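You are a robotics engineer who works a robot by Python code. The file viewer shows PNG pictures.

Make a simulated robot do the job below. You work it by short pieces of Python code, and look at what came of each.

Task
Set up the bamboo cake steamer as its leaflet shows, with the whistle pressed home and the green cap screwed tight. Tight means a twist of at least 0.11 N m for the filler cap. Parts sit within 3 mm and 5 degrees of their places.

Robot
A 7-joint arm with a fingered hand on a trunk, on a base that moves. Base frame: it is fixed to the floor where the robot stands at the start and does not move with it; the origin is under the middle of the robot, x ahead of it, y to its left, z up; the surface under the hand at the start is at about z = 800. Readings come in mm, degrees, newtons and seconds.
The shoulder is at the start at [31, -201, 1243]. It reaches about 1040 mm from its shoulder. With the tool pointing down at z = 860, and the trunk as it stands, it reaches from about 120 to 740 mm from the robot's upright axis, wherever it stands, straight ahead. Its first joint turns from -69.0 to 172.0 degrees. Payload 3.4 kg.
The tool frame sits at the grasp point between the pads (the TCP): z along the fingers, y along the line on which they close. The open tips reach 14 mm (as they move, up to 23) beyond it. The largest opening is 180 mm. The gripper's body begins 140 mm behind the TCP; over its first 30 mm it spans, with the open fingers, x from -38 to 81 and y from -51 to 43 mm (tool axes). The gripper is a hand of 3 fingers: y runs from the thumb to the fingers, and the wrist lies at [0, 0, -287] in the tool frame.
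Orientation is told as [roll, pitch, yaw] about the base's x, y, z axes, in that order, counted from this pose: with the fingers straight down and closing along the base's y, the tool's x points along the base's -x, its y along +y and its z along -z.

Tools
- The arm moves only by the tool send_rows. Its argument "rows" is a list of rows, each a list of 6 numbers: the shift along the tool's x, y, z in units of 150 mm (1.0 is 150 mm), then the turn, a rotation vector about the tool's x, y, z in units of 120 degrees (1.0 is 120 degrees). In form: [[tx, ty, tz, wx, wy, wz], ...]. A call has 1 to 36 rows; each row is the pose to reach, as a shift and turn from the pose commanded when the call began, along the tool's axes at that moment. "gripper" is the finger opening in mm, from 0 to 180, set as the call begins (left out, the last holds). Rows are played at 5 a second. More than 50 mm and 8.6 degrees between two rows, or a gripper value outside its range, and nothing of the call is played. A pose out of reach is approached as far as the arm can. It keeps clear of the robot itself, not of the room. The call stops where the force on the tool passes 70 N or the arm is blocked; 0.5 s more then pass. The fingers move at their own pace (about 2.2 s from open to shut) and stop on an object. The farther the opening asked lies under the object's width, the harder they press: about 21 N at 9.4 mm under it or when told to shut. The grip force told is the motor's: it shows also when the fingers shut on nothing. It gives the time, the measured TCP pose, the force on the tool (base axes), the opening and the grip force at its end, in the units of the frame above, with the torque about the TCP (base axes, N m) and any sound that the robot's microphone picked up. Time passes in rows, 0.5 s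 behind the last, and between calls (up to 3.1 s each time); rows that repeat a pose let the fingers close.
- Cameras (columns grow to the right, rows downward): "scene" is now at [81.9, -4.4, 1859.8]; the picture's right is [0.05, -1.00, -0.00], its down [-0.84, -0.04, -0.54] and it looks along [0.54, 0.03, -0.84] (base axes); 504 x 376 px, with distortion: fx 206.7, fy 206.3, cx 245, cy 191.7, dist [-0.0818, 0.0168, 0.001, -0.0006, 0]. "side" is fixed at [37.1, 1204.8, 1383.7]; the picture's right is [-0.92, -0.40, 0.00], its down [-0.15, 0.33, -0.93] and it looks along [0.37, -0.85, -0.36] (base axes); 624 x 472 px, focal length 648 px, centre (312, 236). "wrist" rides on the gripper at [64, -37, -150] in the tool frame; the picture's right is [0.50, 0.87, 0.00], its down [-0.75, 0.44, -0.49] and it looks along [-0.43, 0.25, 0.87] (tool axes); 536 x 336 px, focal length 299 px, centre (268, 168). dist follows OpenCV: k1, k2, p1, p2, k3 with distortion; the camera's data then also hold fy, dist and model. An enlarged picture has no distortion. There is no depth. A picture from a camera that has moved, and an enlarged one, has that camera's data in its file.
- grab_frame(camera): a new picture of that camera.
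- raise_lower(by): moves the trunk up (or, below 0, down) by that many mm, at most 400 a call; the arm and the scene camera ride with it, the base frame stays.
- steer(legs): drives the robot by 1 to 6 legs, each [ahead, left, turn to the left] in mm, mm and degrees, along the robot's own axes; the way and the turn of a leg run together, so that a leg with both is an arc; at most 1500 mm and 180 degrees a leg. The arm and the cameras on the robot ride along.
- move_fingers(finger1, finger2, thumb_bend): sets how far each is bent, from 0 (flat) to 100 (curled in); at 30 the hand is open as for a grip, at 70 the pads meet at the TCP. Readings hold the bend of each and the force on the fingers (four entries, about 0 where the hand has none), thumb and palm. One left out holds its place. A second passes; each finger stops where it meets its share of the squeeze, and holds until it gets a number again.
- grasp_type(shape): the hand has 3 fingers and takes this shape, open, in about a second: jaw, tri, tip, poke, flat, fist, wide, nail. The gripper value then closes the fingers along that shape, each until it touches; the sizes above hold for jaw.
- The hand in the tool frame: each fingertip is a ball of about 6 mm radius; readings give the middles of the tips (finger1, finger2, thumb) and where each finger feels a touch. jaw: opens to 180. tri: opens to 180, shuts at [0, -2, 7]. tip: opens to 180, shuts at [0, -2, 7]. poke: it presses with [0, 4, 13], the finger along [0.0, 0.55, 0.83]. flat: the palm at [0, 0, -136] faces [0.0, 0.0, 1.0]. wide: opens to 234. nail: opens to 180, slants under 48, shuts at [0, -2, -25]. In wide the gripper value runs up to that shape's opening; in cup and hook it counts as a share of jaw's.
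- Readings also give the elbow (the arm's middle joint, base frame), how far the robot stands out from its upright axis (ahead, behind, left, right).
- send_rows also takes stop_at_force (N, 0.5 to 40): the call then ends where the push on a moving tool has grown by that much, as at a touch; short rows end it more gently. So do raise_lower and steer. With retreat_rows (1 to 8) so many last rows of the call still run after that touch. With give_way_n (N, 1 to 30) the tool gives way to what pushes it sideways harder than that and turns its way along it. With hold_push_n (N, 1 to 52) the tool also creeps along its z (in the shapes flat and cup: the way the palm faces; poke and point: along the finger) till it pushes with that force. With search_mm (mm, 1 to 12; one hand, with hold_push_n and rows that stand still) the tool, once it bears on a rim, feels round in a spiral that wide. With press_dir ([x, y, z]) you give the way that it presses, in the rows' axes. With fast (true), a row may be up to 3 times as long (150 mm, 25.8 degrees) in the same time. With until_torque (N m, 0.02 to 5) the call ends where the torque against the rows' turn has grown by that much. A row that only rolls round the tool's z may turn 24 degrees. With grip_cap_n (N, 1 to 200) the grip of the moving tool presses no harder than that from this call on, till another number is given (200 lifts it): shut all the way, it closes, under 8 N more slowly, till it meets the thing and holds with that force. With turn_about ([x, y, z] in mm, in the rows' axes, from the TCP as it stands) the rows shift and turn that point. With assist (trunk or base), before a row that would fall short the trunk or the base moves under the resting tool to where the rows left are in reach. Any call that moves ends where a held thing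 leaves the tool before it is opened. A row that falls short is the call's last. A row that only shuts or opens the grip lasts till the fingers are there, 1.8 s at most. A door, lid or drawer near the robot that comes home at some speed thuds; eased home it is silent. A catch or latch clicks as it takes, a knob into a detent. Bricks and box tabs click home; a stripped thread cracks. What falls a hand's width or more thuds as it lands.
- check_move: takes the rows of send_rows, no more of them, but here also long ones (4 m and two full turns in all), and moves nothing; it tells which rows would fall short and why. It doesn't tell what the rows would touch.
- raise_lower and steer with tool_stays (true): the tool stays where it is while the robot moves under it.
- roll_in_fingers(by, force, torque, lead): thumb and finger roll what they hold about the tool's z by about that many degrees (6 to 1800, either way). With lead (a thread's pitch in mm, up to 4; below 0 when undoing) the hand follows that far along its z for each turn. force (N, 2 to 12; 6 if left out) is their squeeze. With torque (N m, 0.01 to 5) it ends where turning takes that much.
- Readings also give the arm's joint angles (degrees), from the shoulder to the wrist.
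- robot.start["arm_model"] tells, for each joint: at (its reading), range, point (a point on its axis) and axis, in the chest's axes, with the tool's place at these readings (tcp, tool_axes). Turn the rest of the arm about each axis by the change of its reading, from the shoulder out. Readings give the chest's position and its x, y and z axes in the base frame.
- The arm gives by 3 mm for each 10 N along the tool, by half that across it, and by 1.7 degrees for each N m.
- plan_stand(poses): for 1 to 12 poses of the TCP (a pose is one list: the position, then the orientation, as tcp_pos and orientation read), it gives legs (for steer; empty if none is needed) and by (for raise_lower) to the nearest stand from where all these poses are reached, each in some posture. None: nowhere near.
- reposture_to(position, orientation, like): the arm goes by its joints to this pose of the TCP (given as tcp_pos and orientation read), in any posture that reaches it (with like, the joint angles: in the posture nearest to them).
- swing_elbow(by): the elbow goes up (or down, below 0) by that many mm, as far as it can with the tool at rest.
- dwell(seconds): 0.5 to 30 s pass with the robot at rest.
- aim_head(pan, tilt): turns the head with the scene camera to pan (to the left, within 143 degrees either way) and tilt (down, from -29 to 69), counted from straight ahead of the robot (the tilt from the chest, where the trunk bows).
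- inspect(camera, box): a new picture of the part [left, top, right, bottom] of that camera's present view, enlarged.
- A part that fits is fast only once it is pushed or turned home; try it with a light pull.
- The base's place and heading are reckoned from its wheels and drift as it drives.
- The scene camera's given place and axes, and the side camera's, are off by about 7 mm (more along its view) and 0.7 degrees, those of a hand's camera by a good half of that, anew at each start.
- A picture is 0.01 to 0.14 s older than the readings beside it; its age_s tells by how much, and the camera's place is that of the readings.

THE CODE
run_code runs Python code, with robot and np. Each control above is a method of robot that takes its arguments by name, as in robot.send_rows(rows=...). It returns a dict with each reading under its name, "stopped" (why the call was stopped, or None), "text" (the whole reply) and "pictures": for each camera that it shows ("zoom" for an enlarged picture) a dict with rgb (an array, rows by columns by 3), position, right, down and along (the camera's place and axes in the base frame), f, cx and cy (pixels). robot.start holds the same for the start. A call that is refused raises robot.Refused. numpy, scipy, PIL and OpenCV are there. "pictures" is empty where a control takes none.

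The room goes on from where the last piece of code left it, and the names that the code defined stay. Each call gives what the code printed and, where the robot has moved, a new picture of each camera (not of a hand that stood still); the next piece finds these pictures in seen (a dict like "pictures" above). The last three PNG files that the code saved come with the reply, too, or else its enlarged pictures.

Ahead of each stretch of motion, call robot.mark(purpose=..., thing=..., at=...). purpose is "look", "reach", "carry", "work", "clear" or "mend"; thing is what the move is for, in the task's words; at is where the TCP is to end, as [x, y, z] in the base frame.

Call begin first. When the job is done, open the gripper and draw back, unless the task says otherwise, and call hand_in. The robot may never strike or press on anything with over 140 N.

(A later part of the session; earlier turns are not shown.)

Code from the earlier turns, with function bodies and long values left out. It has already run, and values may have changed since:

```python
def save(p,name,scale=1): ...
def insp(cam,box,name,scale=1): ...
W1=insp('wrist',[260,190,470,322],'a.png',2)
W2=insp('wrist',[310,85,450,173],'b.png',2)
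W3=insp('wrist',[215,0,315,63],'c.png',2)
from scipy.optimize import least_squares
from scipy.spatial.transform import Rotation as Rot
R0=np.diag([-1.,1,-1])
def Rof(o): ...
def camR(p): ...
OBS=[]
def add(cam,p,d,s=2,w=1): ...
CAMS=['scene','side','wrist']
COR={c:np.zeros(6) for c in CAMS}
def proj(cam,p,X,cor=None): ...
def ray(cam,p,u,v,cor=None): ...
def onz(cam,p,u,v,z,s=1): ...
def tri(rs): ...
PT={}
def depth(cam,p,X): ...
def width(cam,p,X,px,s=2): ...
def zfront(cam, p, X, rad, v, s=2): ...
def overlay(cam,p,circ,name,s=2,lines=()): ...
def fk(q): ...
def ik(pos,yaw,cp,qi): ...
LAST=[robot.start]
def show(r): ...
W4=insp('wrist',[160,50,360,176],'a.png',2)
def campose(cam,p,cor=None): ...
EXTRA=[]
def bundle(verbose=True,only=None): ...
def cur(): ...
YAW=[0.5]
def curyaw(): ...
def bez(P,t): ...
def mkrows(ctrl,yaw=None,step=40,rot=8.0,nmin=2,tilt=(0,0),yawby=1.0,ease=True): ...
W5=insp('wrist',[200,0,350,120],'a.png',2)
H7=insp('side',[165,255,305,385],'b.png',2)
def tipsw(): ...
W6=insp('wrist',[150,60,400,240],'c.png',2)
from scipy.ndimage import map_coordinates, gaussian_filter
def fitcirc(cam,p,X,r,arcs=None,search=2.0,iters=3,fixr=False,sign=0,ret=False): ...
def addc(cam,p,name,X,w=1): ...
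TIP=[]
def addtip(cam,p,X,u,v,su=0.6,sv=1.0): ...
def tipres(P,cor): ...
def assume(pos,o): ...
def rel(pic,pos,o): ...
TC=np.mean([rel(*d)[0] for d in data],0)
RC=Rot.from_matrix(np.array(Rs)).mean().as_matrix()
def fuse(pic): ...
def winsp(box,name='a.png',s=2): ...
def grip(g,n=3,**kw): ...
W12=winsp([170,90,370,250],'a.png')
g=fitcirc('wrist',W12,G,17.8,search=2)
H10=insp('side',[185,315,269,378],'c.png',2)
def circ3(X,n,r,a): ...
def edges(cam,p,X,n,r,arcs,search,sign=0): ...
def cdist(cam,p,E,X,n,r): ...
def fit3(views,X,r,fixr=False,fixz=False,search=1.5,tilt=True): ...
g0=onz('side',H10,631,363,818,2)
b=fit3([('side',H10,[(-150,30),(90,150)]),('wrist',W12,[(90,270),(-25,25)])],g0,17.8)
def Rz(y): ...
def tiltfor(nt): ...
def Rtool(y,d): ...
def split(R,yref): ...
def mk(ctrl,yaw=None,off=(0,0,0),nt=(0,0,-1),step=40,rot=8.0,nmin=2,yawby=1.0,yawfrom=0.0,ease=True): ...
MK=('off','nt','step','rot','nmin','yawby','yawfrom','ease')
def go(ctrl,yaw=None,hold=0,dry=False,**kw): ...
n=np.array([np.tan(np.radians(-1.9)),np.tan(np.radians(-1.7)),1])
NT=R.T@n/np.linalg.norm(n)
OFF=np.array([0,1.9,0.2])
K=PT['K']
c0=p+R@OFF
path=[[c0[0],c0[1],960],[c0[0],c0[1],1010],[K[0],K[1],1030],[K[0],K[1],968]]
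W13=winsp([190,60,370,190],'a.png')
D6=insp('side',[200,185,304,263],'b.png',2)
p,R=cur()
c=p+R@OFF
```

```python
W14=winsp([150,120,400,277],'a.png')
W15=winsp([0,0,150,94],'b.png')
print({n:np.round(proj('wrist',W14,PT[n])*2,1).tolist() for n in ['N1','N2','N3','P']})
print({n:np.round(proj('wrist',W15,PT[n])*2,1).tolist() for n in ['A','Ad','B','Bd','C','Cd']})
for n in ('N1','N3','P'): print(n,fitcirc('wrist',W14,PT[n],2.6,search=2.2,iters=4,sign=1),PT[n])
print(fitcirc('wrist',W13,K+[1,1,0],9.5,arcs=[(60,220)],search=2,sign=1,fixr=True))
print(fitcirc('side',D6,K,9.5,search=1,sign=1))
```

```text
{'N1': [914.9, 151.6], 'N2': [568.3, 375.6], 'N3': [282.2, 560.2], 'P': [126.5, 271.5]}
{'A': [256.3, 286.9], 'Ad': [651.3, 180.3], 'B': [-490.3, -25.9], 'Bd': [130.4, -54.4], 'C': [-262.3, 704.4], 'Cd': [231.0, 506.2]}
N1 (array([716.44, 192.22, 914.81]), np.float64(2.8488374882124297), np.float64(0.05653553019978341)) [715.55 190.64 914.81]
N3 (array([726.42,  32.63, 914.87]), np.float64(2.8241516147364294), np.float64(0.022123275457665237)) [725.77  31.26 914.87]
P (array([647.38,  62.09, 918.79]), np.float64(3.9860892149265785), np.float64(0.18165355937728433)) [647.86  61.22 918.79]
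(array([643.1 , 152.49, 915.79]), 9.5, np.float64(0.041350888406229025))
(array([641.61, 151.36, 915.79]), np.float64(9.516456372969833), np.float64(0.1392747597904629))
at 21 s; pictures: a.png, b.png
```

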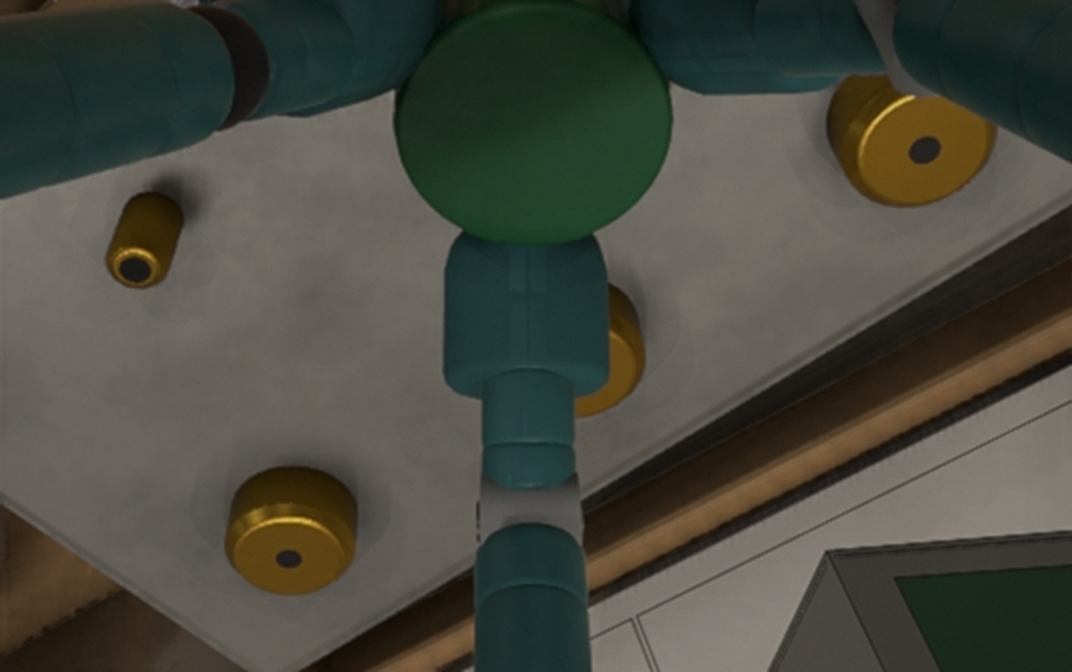

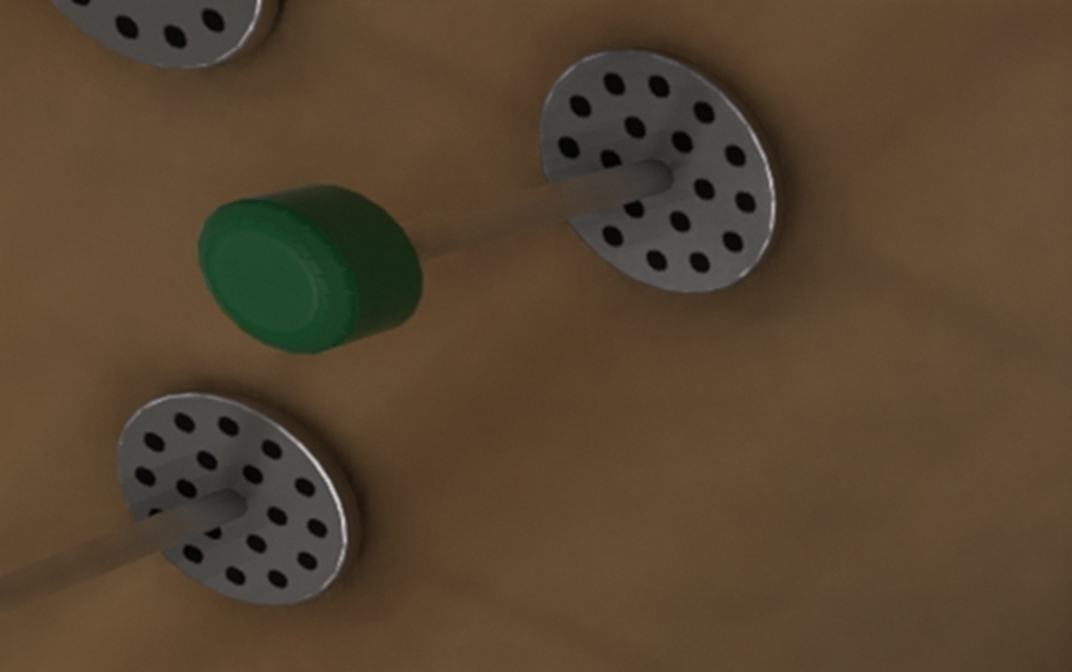

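```python
def fuse_old(pics,pos,o):
    R=Rof(o); Rc=camR(pics[0])@RC.T; Rm=Rot.from_matrix(np.array([R,Rc])).mean().as_matrix()
    p=(np.array(pos)+pics[0]['position']-Rm@TC)/2
    for q in pics: q['position']=p+Rm@TC; q['_R']=Rm@RC
    return p,Rm
fuse_old([W1,W2,W3],[491.0,-184.4,1105.0],[0,0,0]); fuse_old([W4],[642.6,86.2,1104.6],[0,.1,.5])
pf,Rf=fuse_old([W5,W6],[521.7,428.0,906.7],[.1,-.3,160.2])
tt=[[29.0,16.7,7.2],[-28.7,16.5,7.0],[0,-33.4,7.2]]; t=[pf+Rf@np.array(x) for x in tt]
TIP.clear()
addtip('side',H7,t[0],563,388,1,1); addtip('side',H7,t[1],731,470,1,1.5); addtip('side',H7,t[2],467,511,1,1.5)
addtip('wrist',W6,t[1],531,487,.5,1); addtip('wrist',W6,t[2],335,205,.6,2); addtip('wrist',W6,t[0],730,208,.6,2)
add('wrist',W14,dict(N1=(925,150),N3=(288.5,558.5),P=(134.5,269.5)))
add('wrist',W15,dict(A=(262,279),Ad=(657,174),Cd=(231,502)))
addc('wrist',W13,'K',fitcirc('wrist',W13,K+[1,1,0],9.5,arcs=[(60,220)],search=2,sign=1,fixr=True)[0])
# refine hand-picked hole centres by edge fits
for i,o in enumerate(OBS):
    if o[2] in ('N1','N2','N3','K','P') and o[1] is not W13:
        rr={'K':9.5,'P':3.0}.get(o[2],2.8)
        X=onz(o[0],o[1],o[3],o[4],PT[o[2]][2]); Xn,tl,rn,e=None,None,None,None
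        for it in range(2):
            E=edges(o[0],o[1],X,[0,0,1],rr,None,0.7,sign=1)
            s=least_squares(lambda y: cdist(o[0],o[1],E,np.r_[y[:2],X[2]],[0,0,1],y[2]),np.r_[X[:2],rr],loss='soft_l1',f_scale=.08); X[:2]=s.x[:2]
        u,v=proj(o[0],o[1],X); d=np.array([u-o[3],v-o[4]])*depth(o[0],o[1],X)/o[1]['f']
        print(o[0],o[2],d,round(s.x[2],2),end='; ')
        if abs(d).max()<0.6: OBS[i]=(o[0],o[1],o[2],u,v,1.5)
print()
def bundle(verbose=True,only=None):
    names=sorted({o[2] for o in OBS})
    X0=[PT[n] if n in PT else tri([ray(o[0],o[1],o[3],o[4]) for o in OBS if o[2]==n]) for n in names]
    pics={}
    for o in OBS: pics.setdefault(id(o[1]),[]).append(o)
    key=lambda cam,p:(cam,)+tuple(np.round(p['position'],1))
    keys=sorted({key(o[0],o[1]) for o in OBS if o[0]!='side'})
    n0=21+3*len(names)
    def un(x):
        cor={c:x[6*i:6*i+6] for i,c in enumerate(CAMS)}; cor['drift']=x[18:21]
        return cor,{n:x[21+3*i:24+3*i] for i,n in enumerate(names)}
    def res(x):
        cor,P=un(x); r=[]
        for os_ in pics.values():
            cam,p=os_[0][:2]; C,R=campose(cam,p,cor)
            if cam!='side':
                j=n0+6*keys.index(key(cam,p)); C=C+x[j:j+3]; R=Rot.from_rotvec(np.radians(x[j+3:j+6])).as_matrix()@R
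            X=(np.array([P[o[2]] for o in os_])-C)@R
            uv=np.array([[o[3]-p['cx'],o[4]-p['cy']] for o in os_])/p['f']
            w=np.array([o[5] for o in os_])
            r+=list(((X[:,:2]-uv*X[:,2:])/0.25*w[:,None]).ravel())
        r+=list((x[n0:].reshape(-1,6)/[.6,.6,.6,.07,.07,.07]).ravel())
        for c in CAMS:
            s=.55 if c=='wrist' else 1
            r+=list(cor[c][:3]/(np.array([4,4,6])*s))+list(cor[c][3:]/(0.45*s))
        r+=list(cor['drift']/[8,8,0.6])
        for grp in (['N1','N2','N3'],['A','B','C'],['Ad','Bd','Cd'],['T1','T2','T3']):
            z=np.array([P[n][2] for n in grp]); r+=list((z-z.mean())/0.1)
        for n in 'ABC': r+=list((P[n][:2]-P[n+'d'][:2])/0.15)
        for f in EXTRA: r+=list(f(P,cor))
        return np.array(r)
    s=least_squares(res,np.r_[np.concatenate([COR[c] for c in CAMS]),COR['drift'],np.concatenate(X0),np.zeros(6*len(keys))])
    cor,P=un(s.x); COR.update(cor); PT.update(P)
    JIT.clear(); JIT.update({k:s.x[n0+6*j:n0+6*j+6] for j,k in enumerate(keys)})
    cov=np.linalg.inv(s.jac.T@s.jac); sd=np.sqrt(np.diag(cov))
    if verbose:
        print('cost',round(s.cost,1),len(s.fun),'max',np.abs(s.fun).max()); 
        for c in COR: print(c,cor[c])
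        for k,v in JIT.items(): print(k[0],np.array(k[1:]),v)
        for i,n in enumerate(names):
            if only is None or n in only: print(n,P[n],sd[21+3*i:24+3*i])
    return s
JIT={}
s=bundle()
def jit(cam,p):
    """copy of the picture with its fitted pose jitter applied"""
    j=JIT[(cam,)+tuple(np.round(p['position'],1))]; q=dict(p); q['position']=p['position']+j[:3]; q['_R']=Rot.from_rotvec(np.radians(j[3:])).as_matrix()@p['_R']; return q
Wj=jit('wrist',W13)
c0=tri([ray('wrist',Wj,507/2,457/2),ray('side',D6,575/2,344/2)]); print(c0)
print('side',fit3([('side',D6,[(-90,-10),(95,160),(170,270)])],c0,17.6,fixz=True,fixr=True,search=1))
print('wrist',fit3([('wrist',Wj,[(-120,60),(115,165)])],c0,17.9,fixz=True,search=1))
b=fit3([('side',D6,[(-90,-10),(95,160),(170,270)]),('wrist',Wj,[(-120,60),(115,165)])],c0,17.8,search=1); print('both',b)
overlay('wrist',Wj,[(b[0],17.8),(PT['K'],9.5),(PT['K']-[0,0,15],12)],'a.png')
overlay('side',D6,[(b[0],17.8),(b[0]-[0,0,17],18),(PT['K'],9.5),(PT['K']-[0,0,15],12)],'b.png')
```

```text
scene N1 [ 0.2  -0.27] 2.64; scene N2 [0.12 0.08] 2.68; scene N3 [0.35 0.01] 2.66; scene K [-0.3   0.74] 9.32; scene P [-0.03  0.31] 2.69; wrist N3 [0.17 0.06] 2.67; wrist N2 [0.24 0.24] 2.62; wrist N1 [0.4  0.02] 2.62; wrist K [0.15 0.48] 9.27; wrist P [0.31 0.27] 3.4; side N1 [0.07 0.04] 2.85; side N2 [0.09 0.29] 2.85; side N3 [0.28 0.18] 2.84; side K [0.04 0.1 ] 9.46; side P [0.38 0.15] 3.49; wrist N3 [0.09 0.29] 2.8; wrist N2 [0.15 0.04] 2.77; wrist N1 [0.07 0.16] 2.78; wrist K [ 0.08 -0.02] 9.08; wrist P [0.08 0.09] 2.78; scene N1 [0.29 0.03] 2.68; scene N2 [0.01 0.03] 2.75; scene N3 [ 0.34 -0.06] 2.63; scene K [0.07 0.48] 9.1; scene P [0.13 0.34] 2.66; wrist N1 [-0.02  0.08] 2.85; wrist N3 [0.1  0.14] 2.81; wrist P [ 0.13 -0.18] 2.96; 
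cost 51.0 233 max 3.885561694350173
scene [-0.59 -5.   -1.27 -0.24 -0.42 -0.26]
side [ 0.48  0.97 -1.18  0.45 -0.08 -0.42]
wrist [-3.48  2.05  2.4  -0.33  0.16  0.1 ]
drift [0.58 4.64 0.07]
scene [  81.9   -4.4 1859.8] [ 0.14 -0.07 -0.34 -0.02 -0.01  0.02]
scene [ 232.2  263.2 1859.8] [-0.06  0.09  0.41  0.03  0.02 -0.01]
wrist [ 426.3 -223.  1254.7] [-0.12  0.08 -0.51 -0.03  0.02 -0.03]
wrist [ 572.8  192.9 1115.4] [-0.29 -0.47  0.12 -0.   -0.03  0.04]
wrist [ 578.5   47.5 1253.5] [ 0.05  0.24  0.34  0.03 -0.02 -0.  ]
wrist [ 595.8  442.3 1056. ] [-0.14 -0.18  0.05 -0.01  0.01  0.  ]
A [515.4   47.6  888.25] [0.64 0.57 0.8 ]
Ad [515.35  47.59 805.6 ] [0.65 0.58 0.84]
B [462.95  18.47 888.26] [0.71 0.65 0.8 ]
Bd [462.85  18.43 805.57] [0.71 0.65 0.85]
C [508.51 -32.23 888.21] [0.76 0.69 0.81]
Cd [508.49 -32.31 805.6 ] [0.76 0.69 0.85]
G [528.94 429.19 817.3 ] [0.48 0.53 0.78]
K [642.78 151.43 916.09] [0.49 0.44 0.79]
N1 [716.07 191.43 915.07] [0.5  0.47 0.81]
N2 [721.31 111.78 915.1 ] [0.58 0.52 0.82]
N3 [726.65  32.03 915.09] [0.68 0.61 0.83]
P [648.47  61.93 919.11] [0.6  0.53 0.81]
T1 [531.33 318.37 875.26] [0.44 0.45 0.74]
T2 [603.75 460.6  875.29] [0.5  0.59 0.74]
T3 [502.08 520.6  875.27] [0.61 0.68 0.74]
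W [ 464.56 -203.32  883.57] [1.04 0.99 0.96]
[642.06 151.49 970.98]
side (array([642.17, 151.7 , 970.98]), array([-2.23, -0.23]), np.float64(17.599759996907142), np.float64(0.1352100215608735))
wrist (array([643.04, 150.91, 970.98]), array([-0.24,  0.04]), np.float64(17.676339743150606), np.float64(0.05374444494267623))
both (array([642.98, 150.78, 970.56]), array([-1.86, -0.31]), np.float64(17.73890802190894), np.float64(0.08989742722942884))
at 21 s; pictures: a.png, b.png
```

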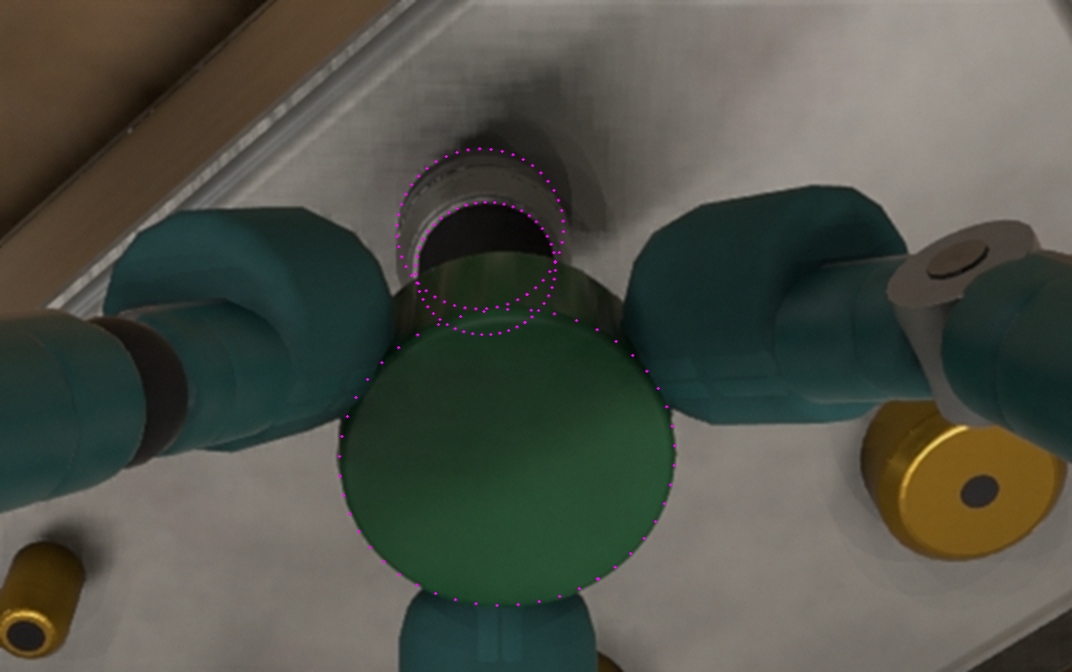

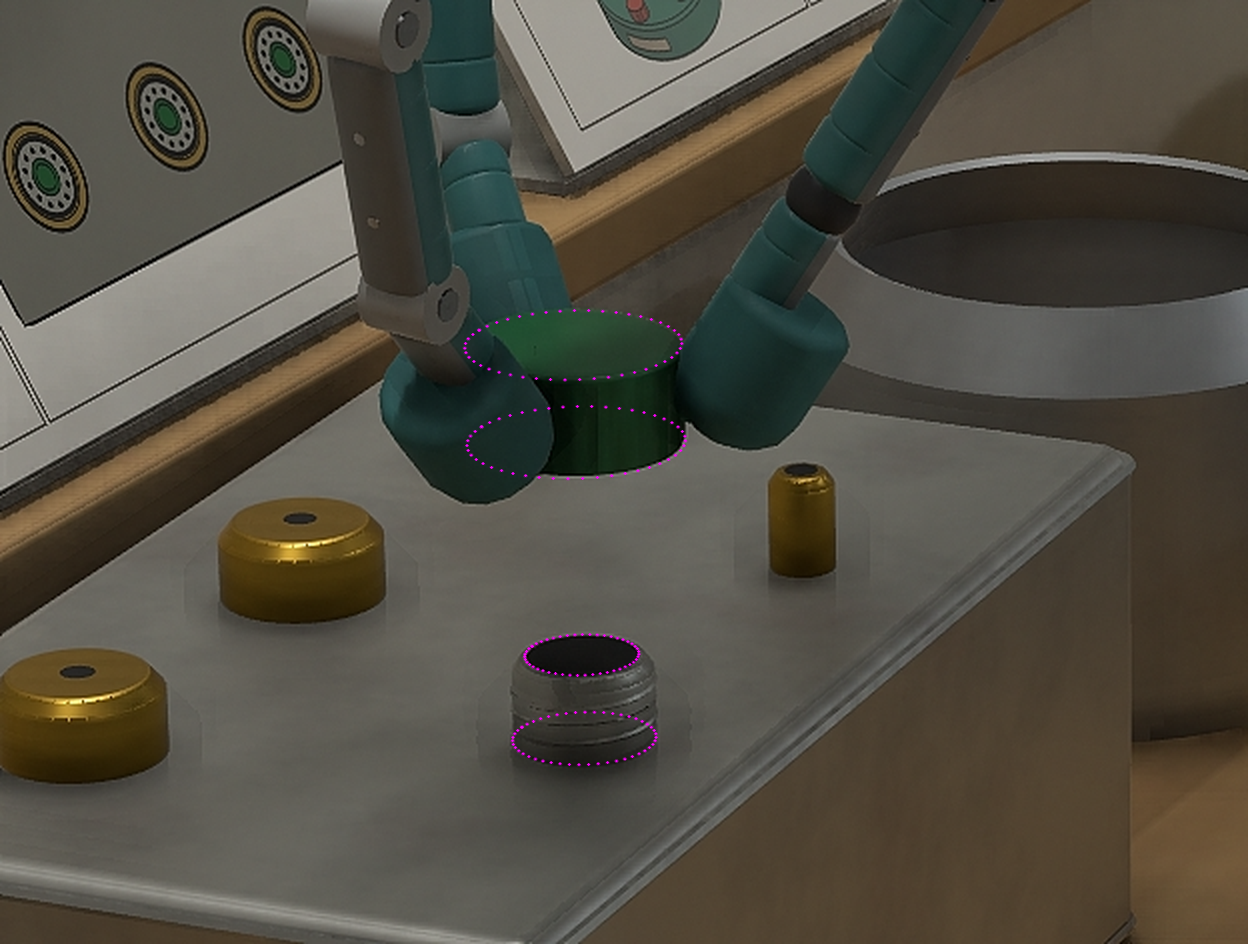

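```python
K=PT['K']; p,R=cur()
OFF=R.T@(np.array([642.9,150.95,970.6])-p); print(OFF)
n=np.array([np.tan(np.radians(-0.7)),np.tan(np.radians(-0.1)),1]); NT=R.T@n/np.linalg.norm(n); print(NT)
def line(pts,off=(0,0,0),nt=None,yaw=None):
    """rows through given points for the point off; orientation reached at the first"""
    pT,Rs=cur(); y0,d0=split(Rs,YAW[0]); Rt=Rtool(y0 if yaw is None else yaw,d0 if nt is None else tiltfor(nt))
    rv=np.degrees(Rot.from_matrix(Rs.T@Rt).as_rotvec())/120
    return [list(Rs.T@(np.array(q)-Rt@np.array(off)-pT)/150)+list(rv) for q in pts]
zs=list(np.arange(965.6,936,-5))+list(np.arange(937.5,918,-2.5))
r=show(robot.send_rows(rows=line([[K[0],K[1],z] for z in zs],OFF,NT),stop_at_force=3))
D7=insp('side',[200,195,304,273],'b.png',2)
W16=winsp([190,60,370,190],'a.png')
p,R=cur(); c=p+R@OFF; print(c)
overlay('side',D7,[(c,17.8),(c-[0,0,16.7],18),(K-[0,0,15],12)],'b.png')
```

```text
[-0.73  0.17 -1.76]
[-0.01  0.04 -1.  ]
{'stopped': "stopped in row 13: the force on the tool changed by as much as was asked; the commanded pose now lies on the row's line, as far along as the tool got", 'clock': 24.3, 'tcp_pos': [640.0, 151.6, 923.5], 'orientation': [2.6, -0.5, -65.1], 'contact_force': [1.3, 2.9, -0.1], 'moment': [0.03, 0.05, 0.02], 'finger_gap': 33.2, 'gripper_force': 20.7, 'fingertips': [[18.2, 11.3, 6.0], [-17.9, 11.5, 6.0], [0.5, -19.7, 5.4]], 'finger forces': [21.1, 21.8, 0.0, 0.0, 17.6, 0.0], 'joint angles': [86.3, 43.8, -88.6, 104.3, -96.6, 87.0, -143.8], 'elbow': [480.7, -176.7, 1226.9]}
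  >> touch: [[14.6, 9.9, 5.5], [-16.1, 10.0, 6.9], [0.5, -15.5, 5.8]] | joints allow a turn about the tool's z of: [320.0, -20.0]
[640.73 151.34 926.  ]
at 24 s; pictures: scene, wrist, side, a.png, b.png
```

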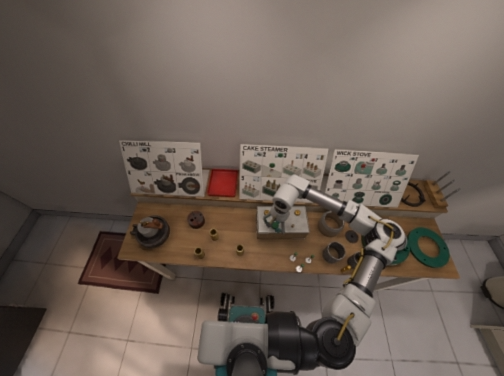

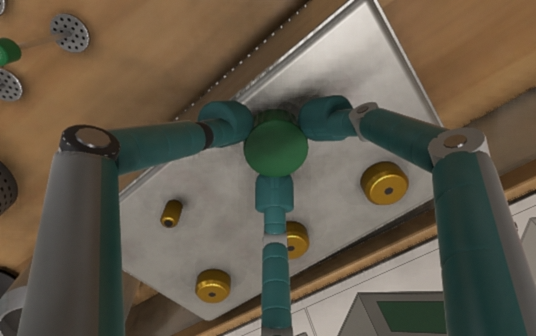

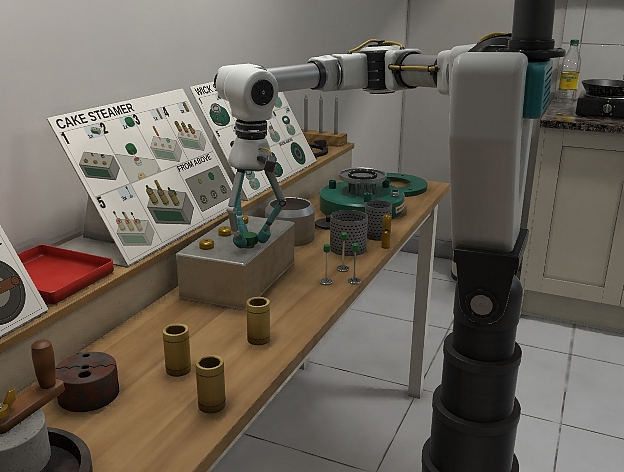

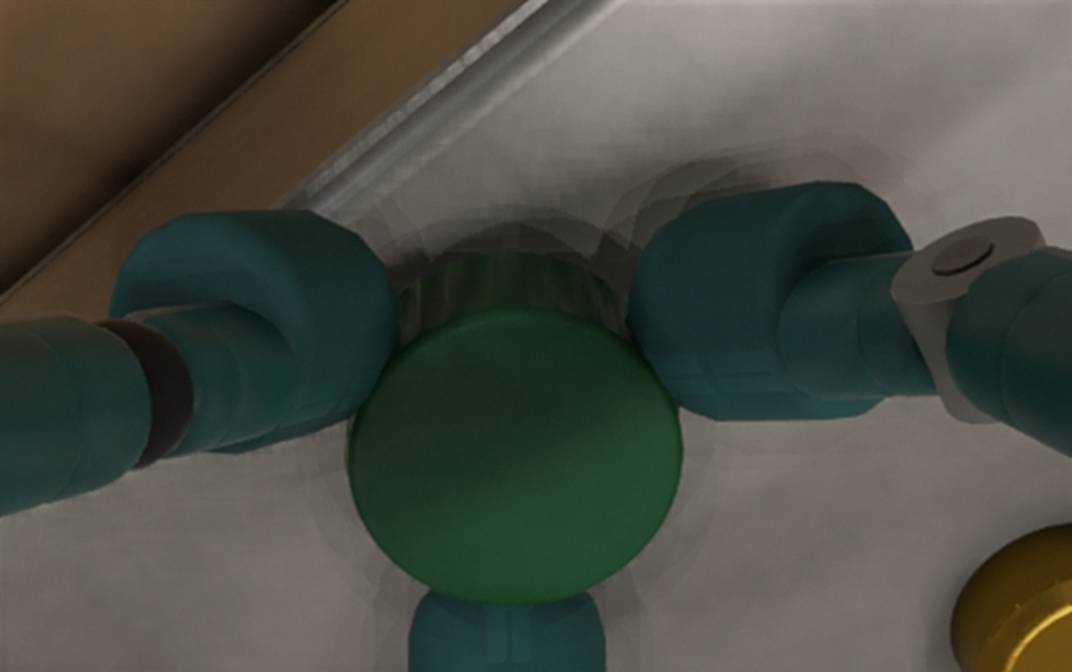

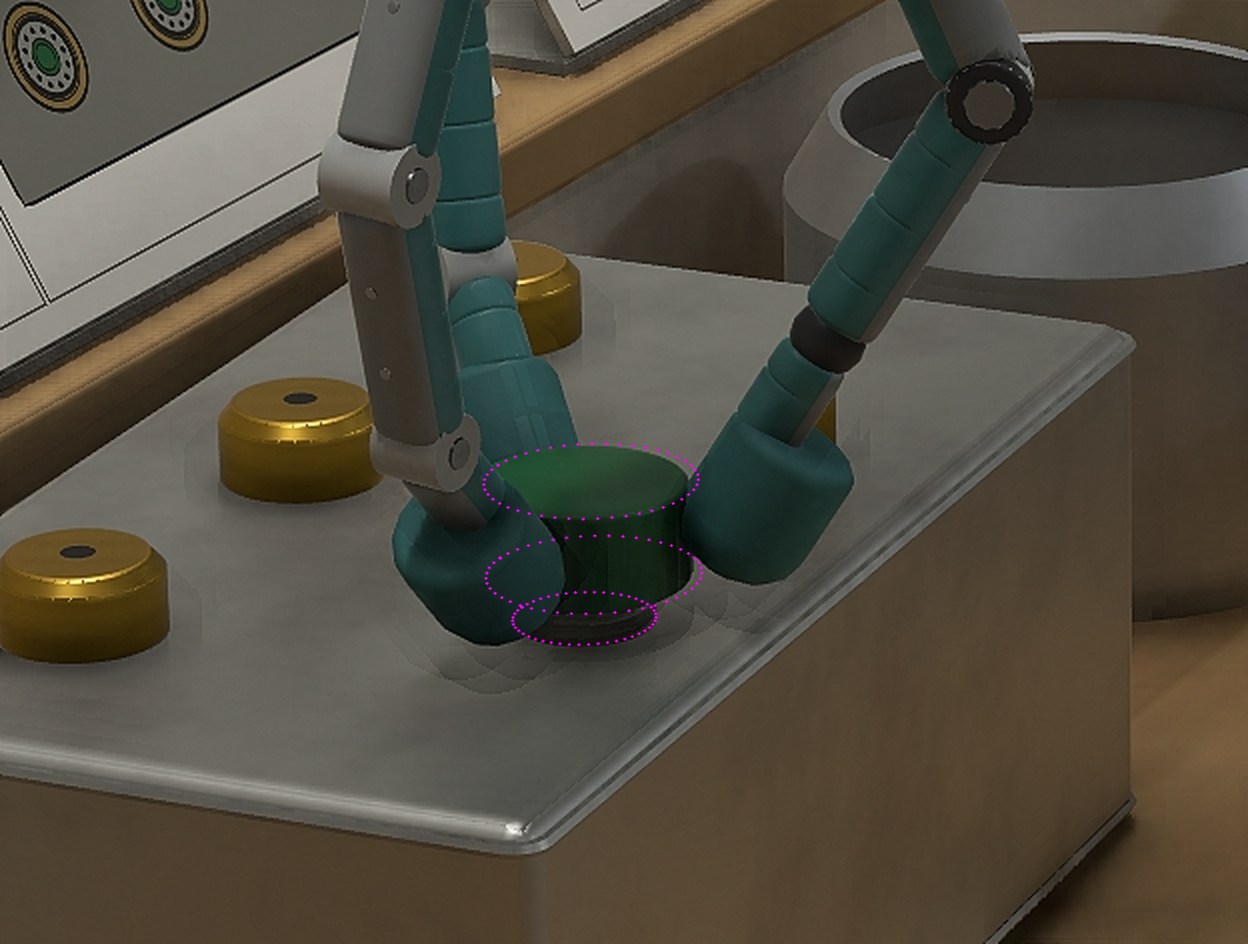

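```python
def screw(angles,shift=(0,0,0),push=4,tq=0.08,**kw):
    p,R=cur(); ax=R.T@np.array([0,0,-1.]); sh=R.T@np.array(shift,float)/150
    rows=[list(sh*min(1,(i+1)/2))+list(ax*a/120) for i,a in enumerate(angles)]
    y0=curyaw()
    args=dict(rows=rows,turn_about=list(map(float,OFF)),until_torque=tq,**kw)
    if push: args.update(hold_push_n=push,press_dir=list(map(float,ax)))
    r=robot.send_rows(**args); YAW[0]=y0-(angles[-1] if not r['stopped'] else angles[-1]/2)
    return show(r)
OFF=R.T@(np.array([0.7,-0.3,0]))+np.array([0,0,-1.8]); print(OFF)
robot.mark(purpose='work',thing='green cap',at=[K[0],K[1],919])
r=screw(list(np.cumsum([3,6]+[8.3]*23)),shift=(0.6,1.0,0))
D8=insp('side',[200,195,304,273],'b.png',2)
W17=winsp([190,60,370,190],'a.png'); print(cur()[0])
```

```text
[-0.57  0.51 -1.77]
{'stopped': None, 'clock': 29.9, 'tcp_pos': [643.1, 150.6, 921.8], 'orientation': [2.3, -0.3, 95.1], 'contact_force': [3.7, 2.0, 3.8], 'moment': [-0.03, -0.13, 0.01], 'finger_gap': 34.4, 'gripper_force': 21.4, 'fingertips': [[17.3, 9.9, 6.7], [-18.7, 9.7, 6.0], [0.4, -21.1, 6.0]], 'finger forces': [17.9, 22.7, 0.0, 0.0, 20.2, 0.1], 'joint angles': [78.4, 41.3, -78.5, 99.0, -97.6, 95.4, 51.9], 'elbow': [488.2, -162.2, 1188.8]}
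  >> touch: [[13.8, 8.4, 6.3], [-17.2, 7.9, 6.0], [-1.3, -18.4, 5.9]] | joints allow a turn about the tool's z of: [120.0, -220.0]
[642.5  150.74 922.01]
at 30 s; pictures: scene, wrist, side, b.png, a.png
```

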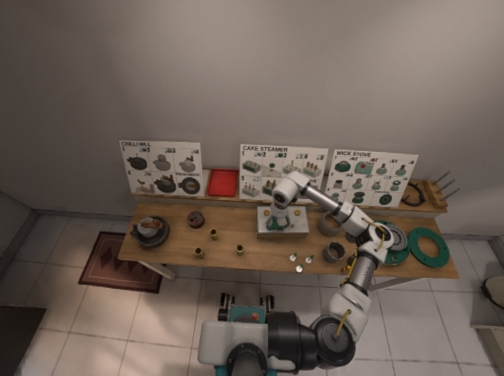

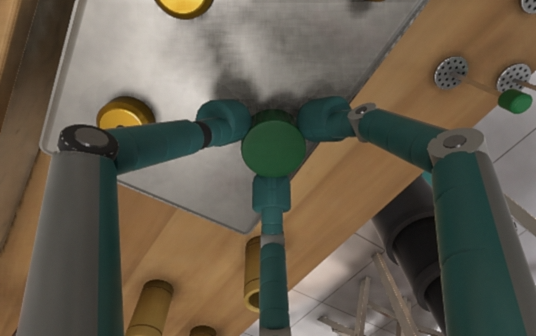

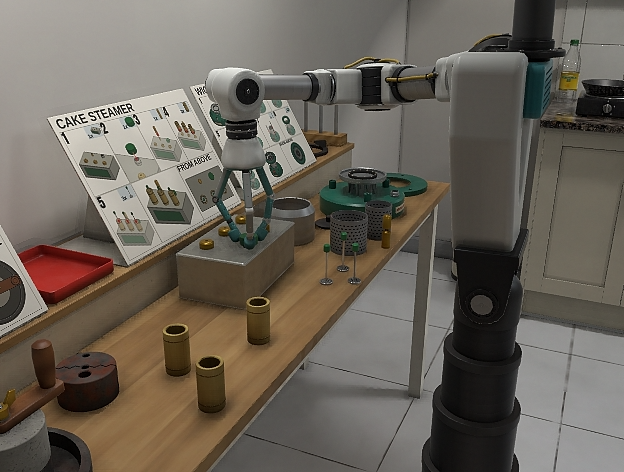

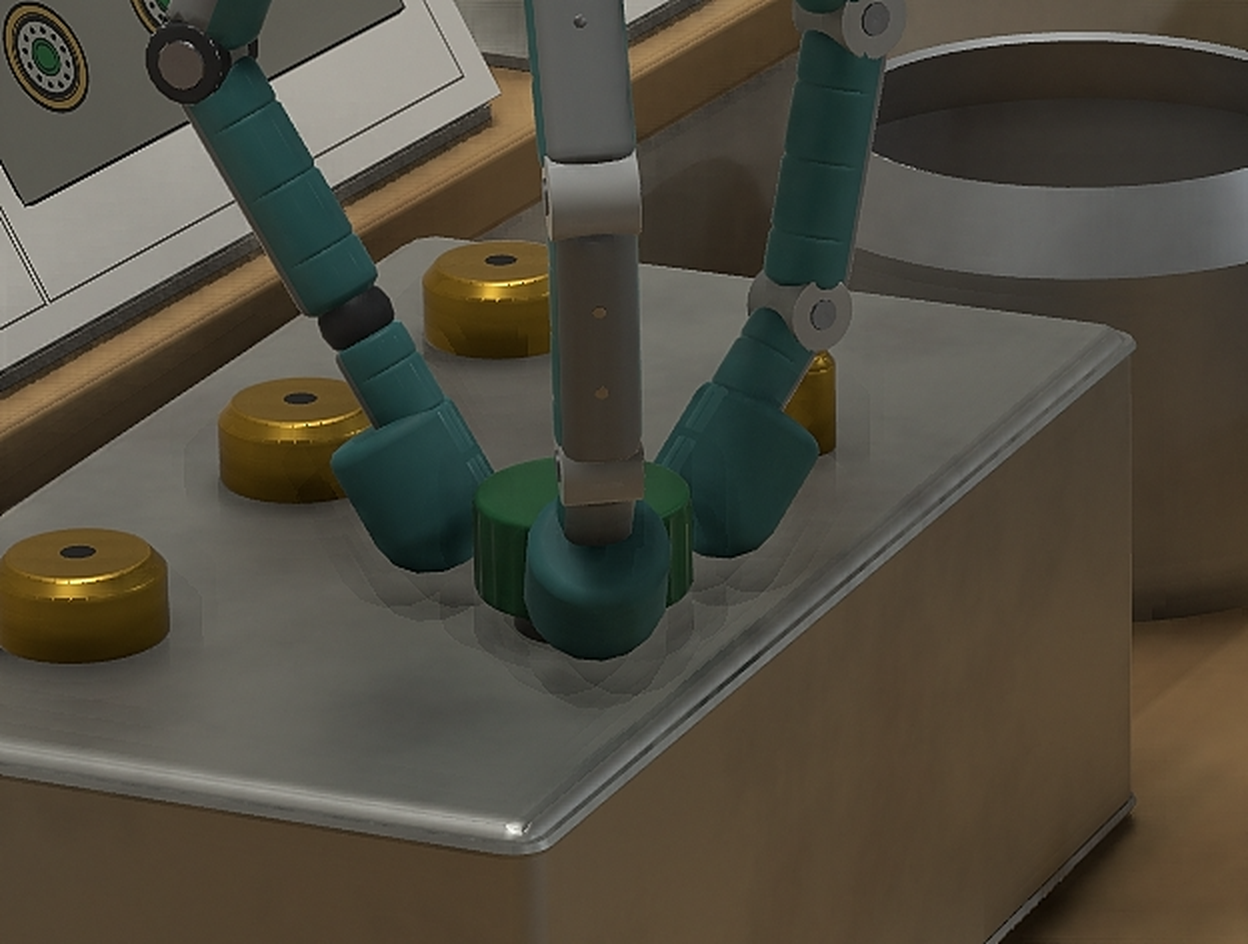

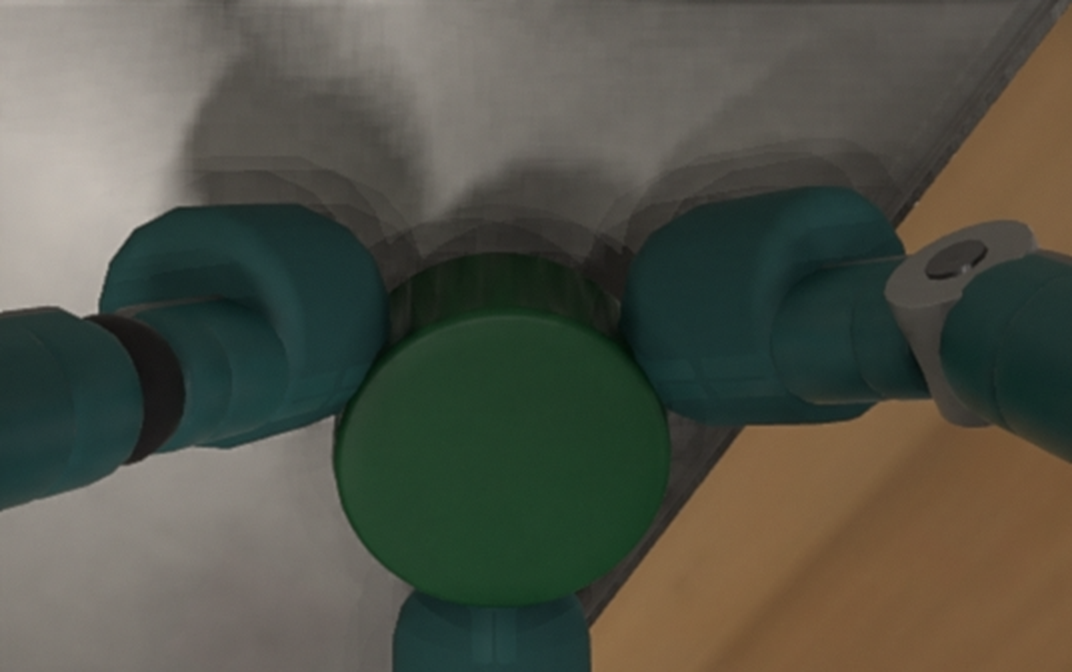

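```python
r=screw(list(np.cumsum([3]+[4.6]*23)),shift=(1.1,0.6,0),tq=0.12)
D9=insp('side',[200,195,304,273],'b.png',2)
W17=winsp([190,60,370,190],'a.png'); print(cur()[0])
print(fitcirc('side',D9,np.r_[K[:2],922.5],17.6,arcs=[(-90,-10),(95,160),(170,270)],search=1))
```

```text
{'stopped': None, 'clock': 35.4, 'tcp_pos': [641.4, 150.7, 921.2], 'orientation': [1.9, 0.0, -13.6], 'contact_force': [1.3, 1.3, 4.7], 'moment': [-0.06, 0.0, 0.02], 'finger_gap': 34.0, 'gripper_force': 21.0, 'fingertips': [[18.4, 10.1, 6.1], [-18.7, 9.7, 6.0], [0.4, -19.6, 6.4]], 'finger forces': [18.7, 22.6, 0.0, 0.1, 17.7, 0.0], 'joint angles': [73.1, 42.5, -71.7, 102.3, -101.9, 96.4, 160.9], 'elbow': [474.7, -169.7, 1166.6]}
  >> touch: [[14.8, 9.3, 6.2], [-16.2, 8.8, 6.3], [-0.1, -16.5, 7.0]] | joints allow a turn about the tool's z of: [10.0, -330.0]
[641.84 151.01 921.28]
(array([642.99, 150.84, 922.5 ]), np.float64(17.855505404061343), np.float64(0.20590514792910497))
at 35 s; pictures: scene, wrist, side, b.png, a.png
```

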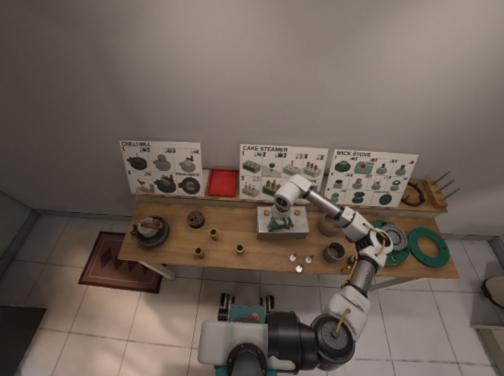

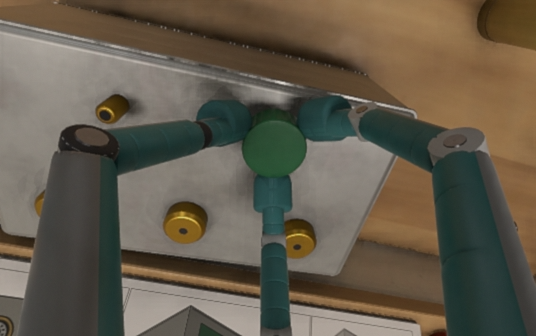

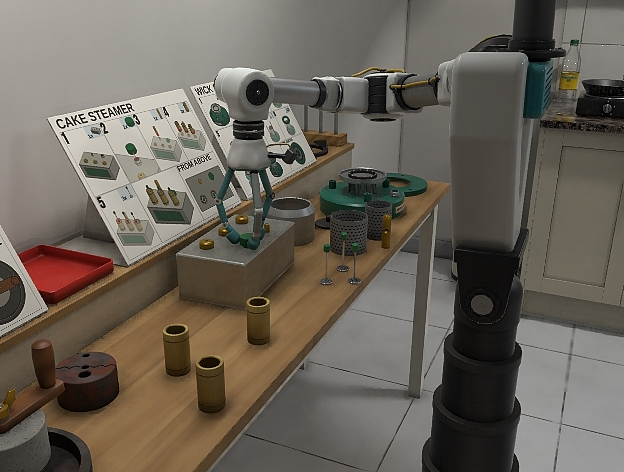

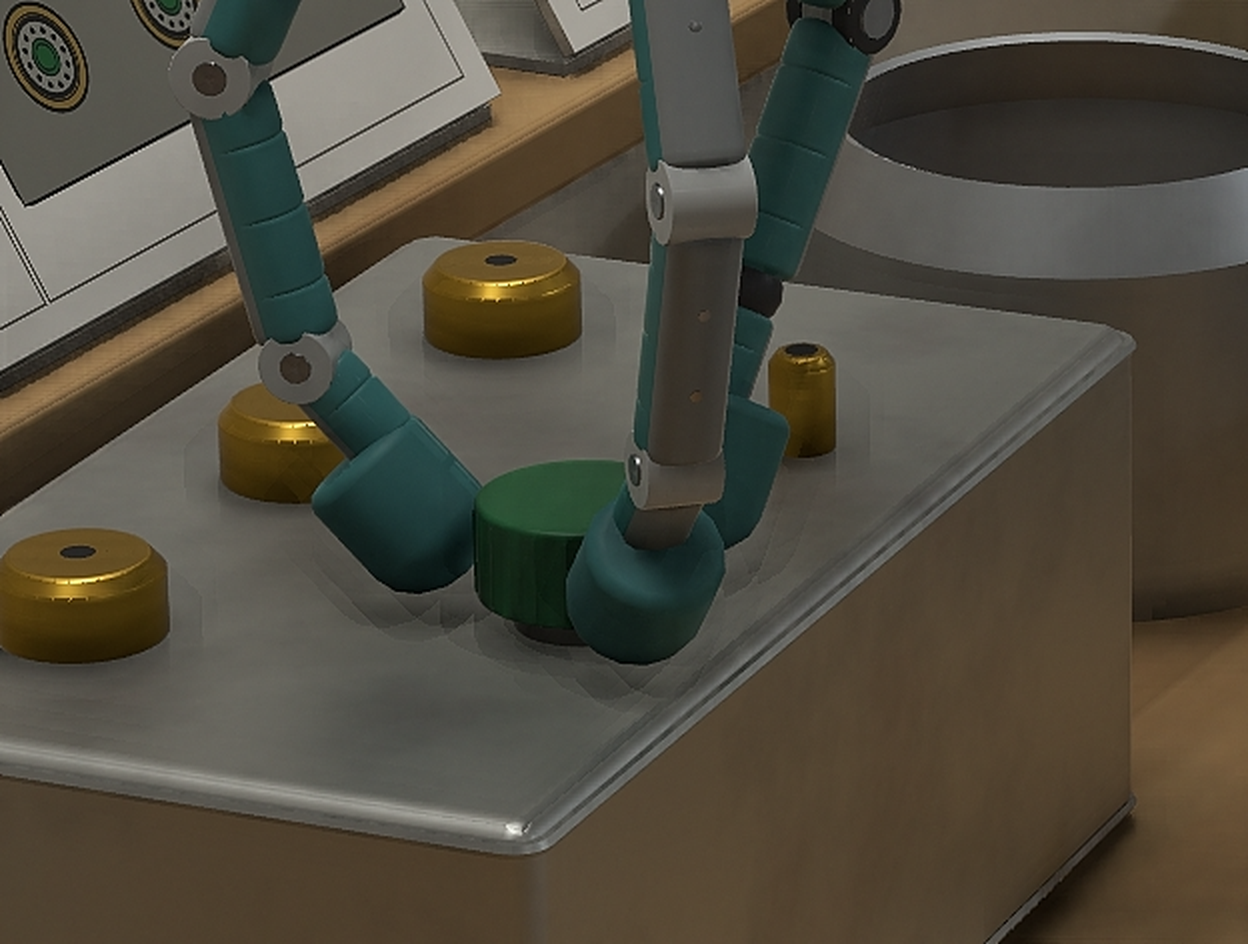

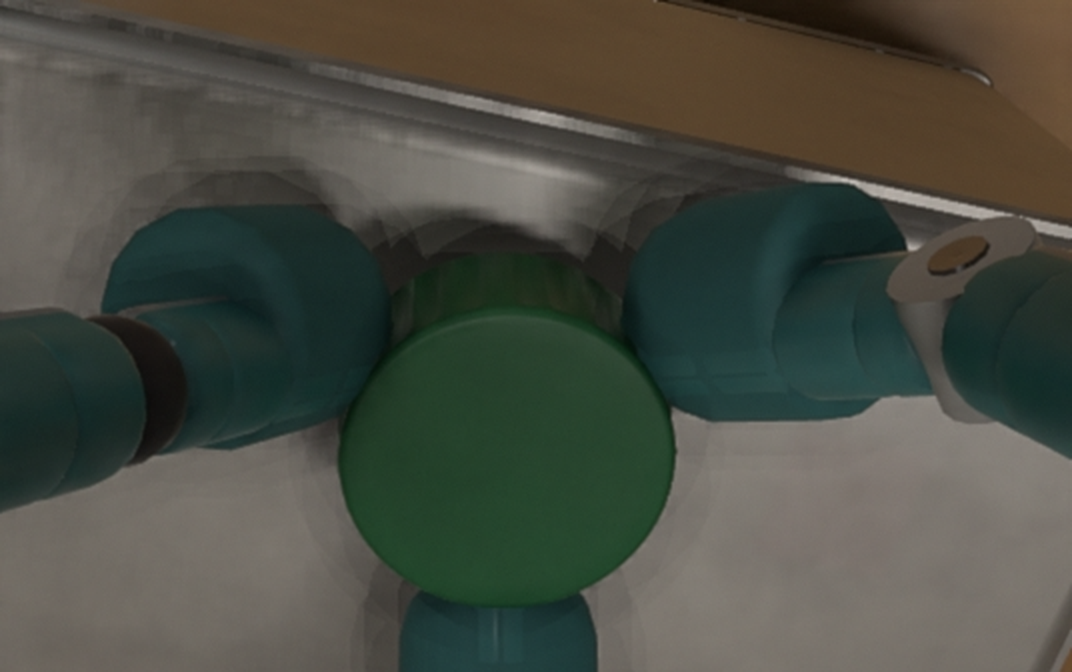

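```python
def unload():
    """take the commanded pose to be the measured one less the arm's give"""
    r=dict(LAST[0]); F=np.array(r['contact_force'],float)
    r['tcp_pos']=np.array(r['tcp_pos'],float)-F*[0.15,0.15,0.3]; r['contact_force']=[0,0,0]; LAST[0]=r
def rewind(pos,by,g=48):
    pT,Rs=cur(); y0,d0=split(Rs,YAW[0]); rows=[]
    sh=list(Rs.T@(np.array(pos)-pT)/150)
    n=int(np.ceil((by-30)/23.0)); steps=[0,0,10]+[(by-30)/n]*n+[14,6]
    for i,a in enumerate(np.cumsum(steps)):
        if i==0: rows.append([0]*6); continue
        rv=Rot.from_matrix(Rs.T@Rtool(y0+a,np.zeros(3))).as_rotvec()
        rows.append(sh+list(np.degrees(rv)/120))
    r=robot.send_rows(rows=rows,gripper=g); YAW[0]=y0+by
    return show(r)
YAW[0]=-13.6; unload()
robot.mark(purpose='work',thing='green cap',at=[K[0],K[1],923])
r=rewind([K[0],K[1],923.0],305)
W18=winsp([190,60,370,190],'a.png'); p,R=cur(); print(p)
D10=insp('side',[200,195,304,273],'b.png',2)
g=fitcirc('wrist',W18,np.r_[K[:2],922.9],17.8,search=2); print(g,R.T@(g[0]-p))
print(fit3([('side',D10,[(-90,-10),(95,160),(170,270)])],np.r_[K[:2],922.9],17.6,fixz=True,search=1))
```

```text
{'stopped': None, 'clock': 41.0, 'tcp_pos': [640.0, 151.5, 922.3], 'orientation': [-0.2, 0.3, -68.7], 'contact_force': [0.0, 0.1, -0.3], 'moment': [-0.02, 0.01, -0.03], 'finger_gap': 47.9, 'gripper_force': 0.0, 'fingertips': [[26.4, 15.2, 7.5], [-25.3, 15.2, 7.1], [0.2, -29.9, 6.8]], 'finger forces': [0.0, 0.1, 0.1, 0.1, 0.1, 0.0], 'joint angles': [83.0, 42.4, -84.8, 101.4, -96.5, 90.6, -142.1], 'elbow': [484.2, -166.4, 1213.1]}
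  >> joints allow a turn about the tool's z of: [320.0, -30.0]
[641.24 151.79 922.02]
(array([642.3 , 151.58, 922.9 ]), np.float64(17.896899344858028), np.float64(0.048539802546455846)) [-0.58  0.91 -0.89]
(array([642.28, 151.52, 922.9 ]), array([-0.94, -0.  ]), np.float64(17.588584947860966), np.float64(0.05365324757033718))
at 41 s; pictures: scene, wrist, side, a.png, b.png
```

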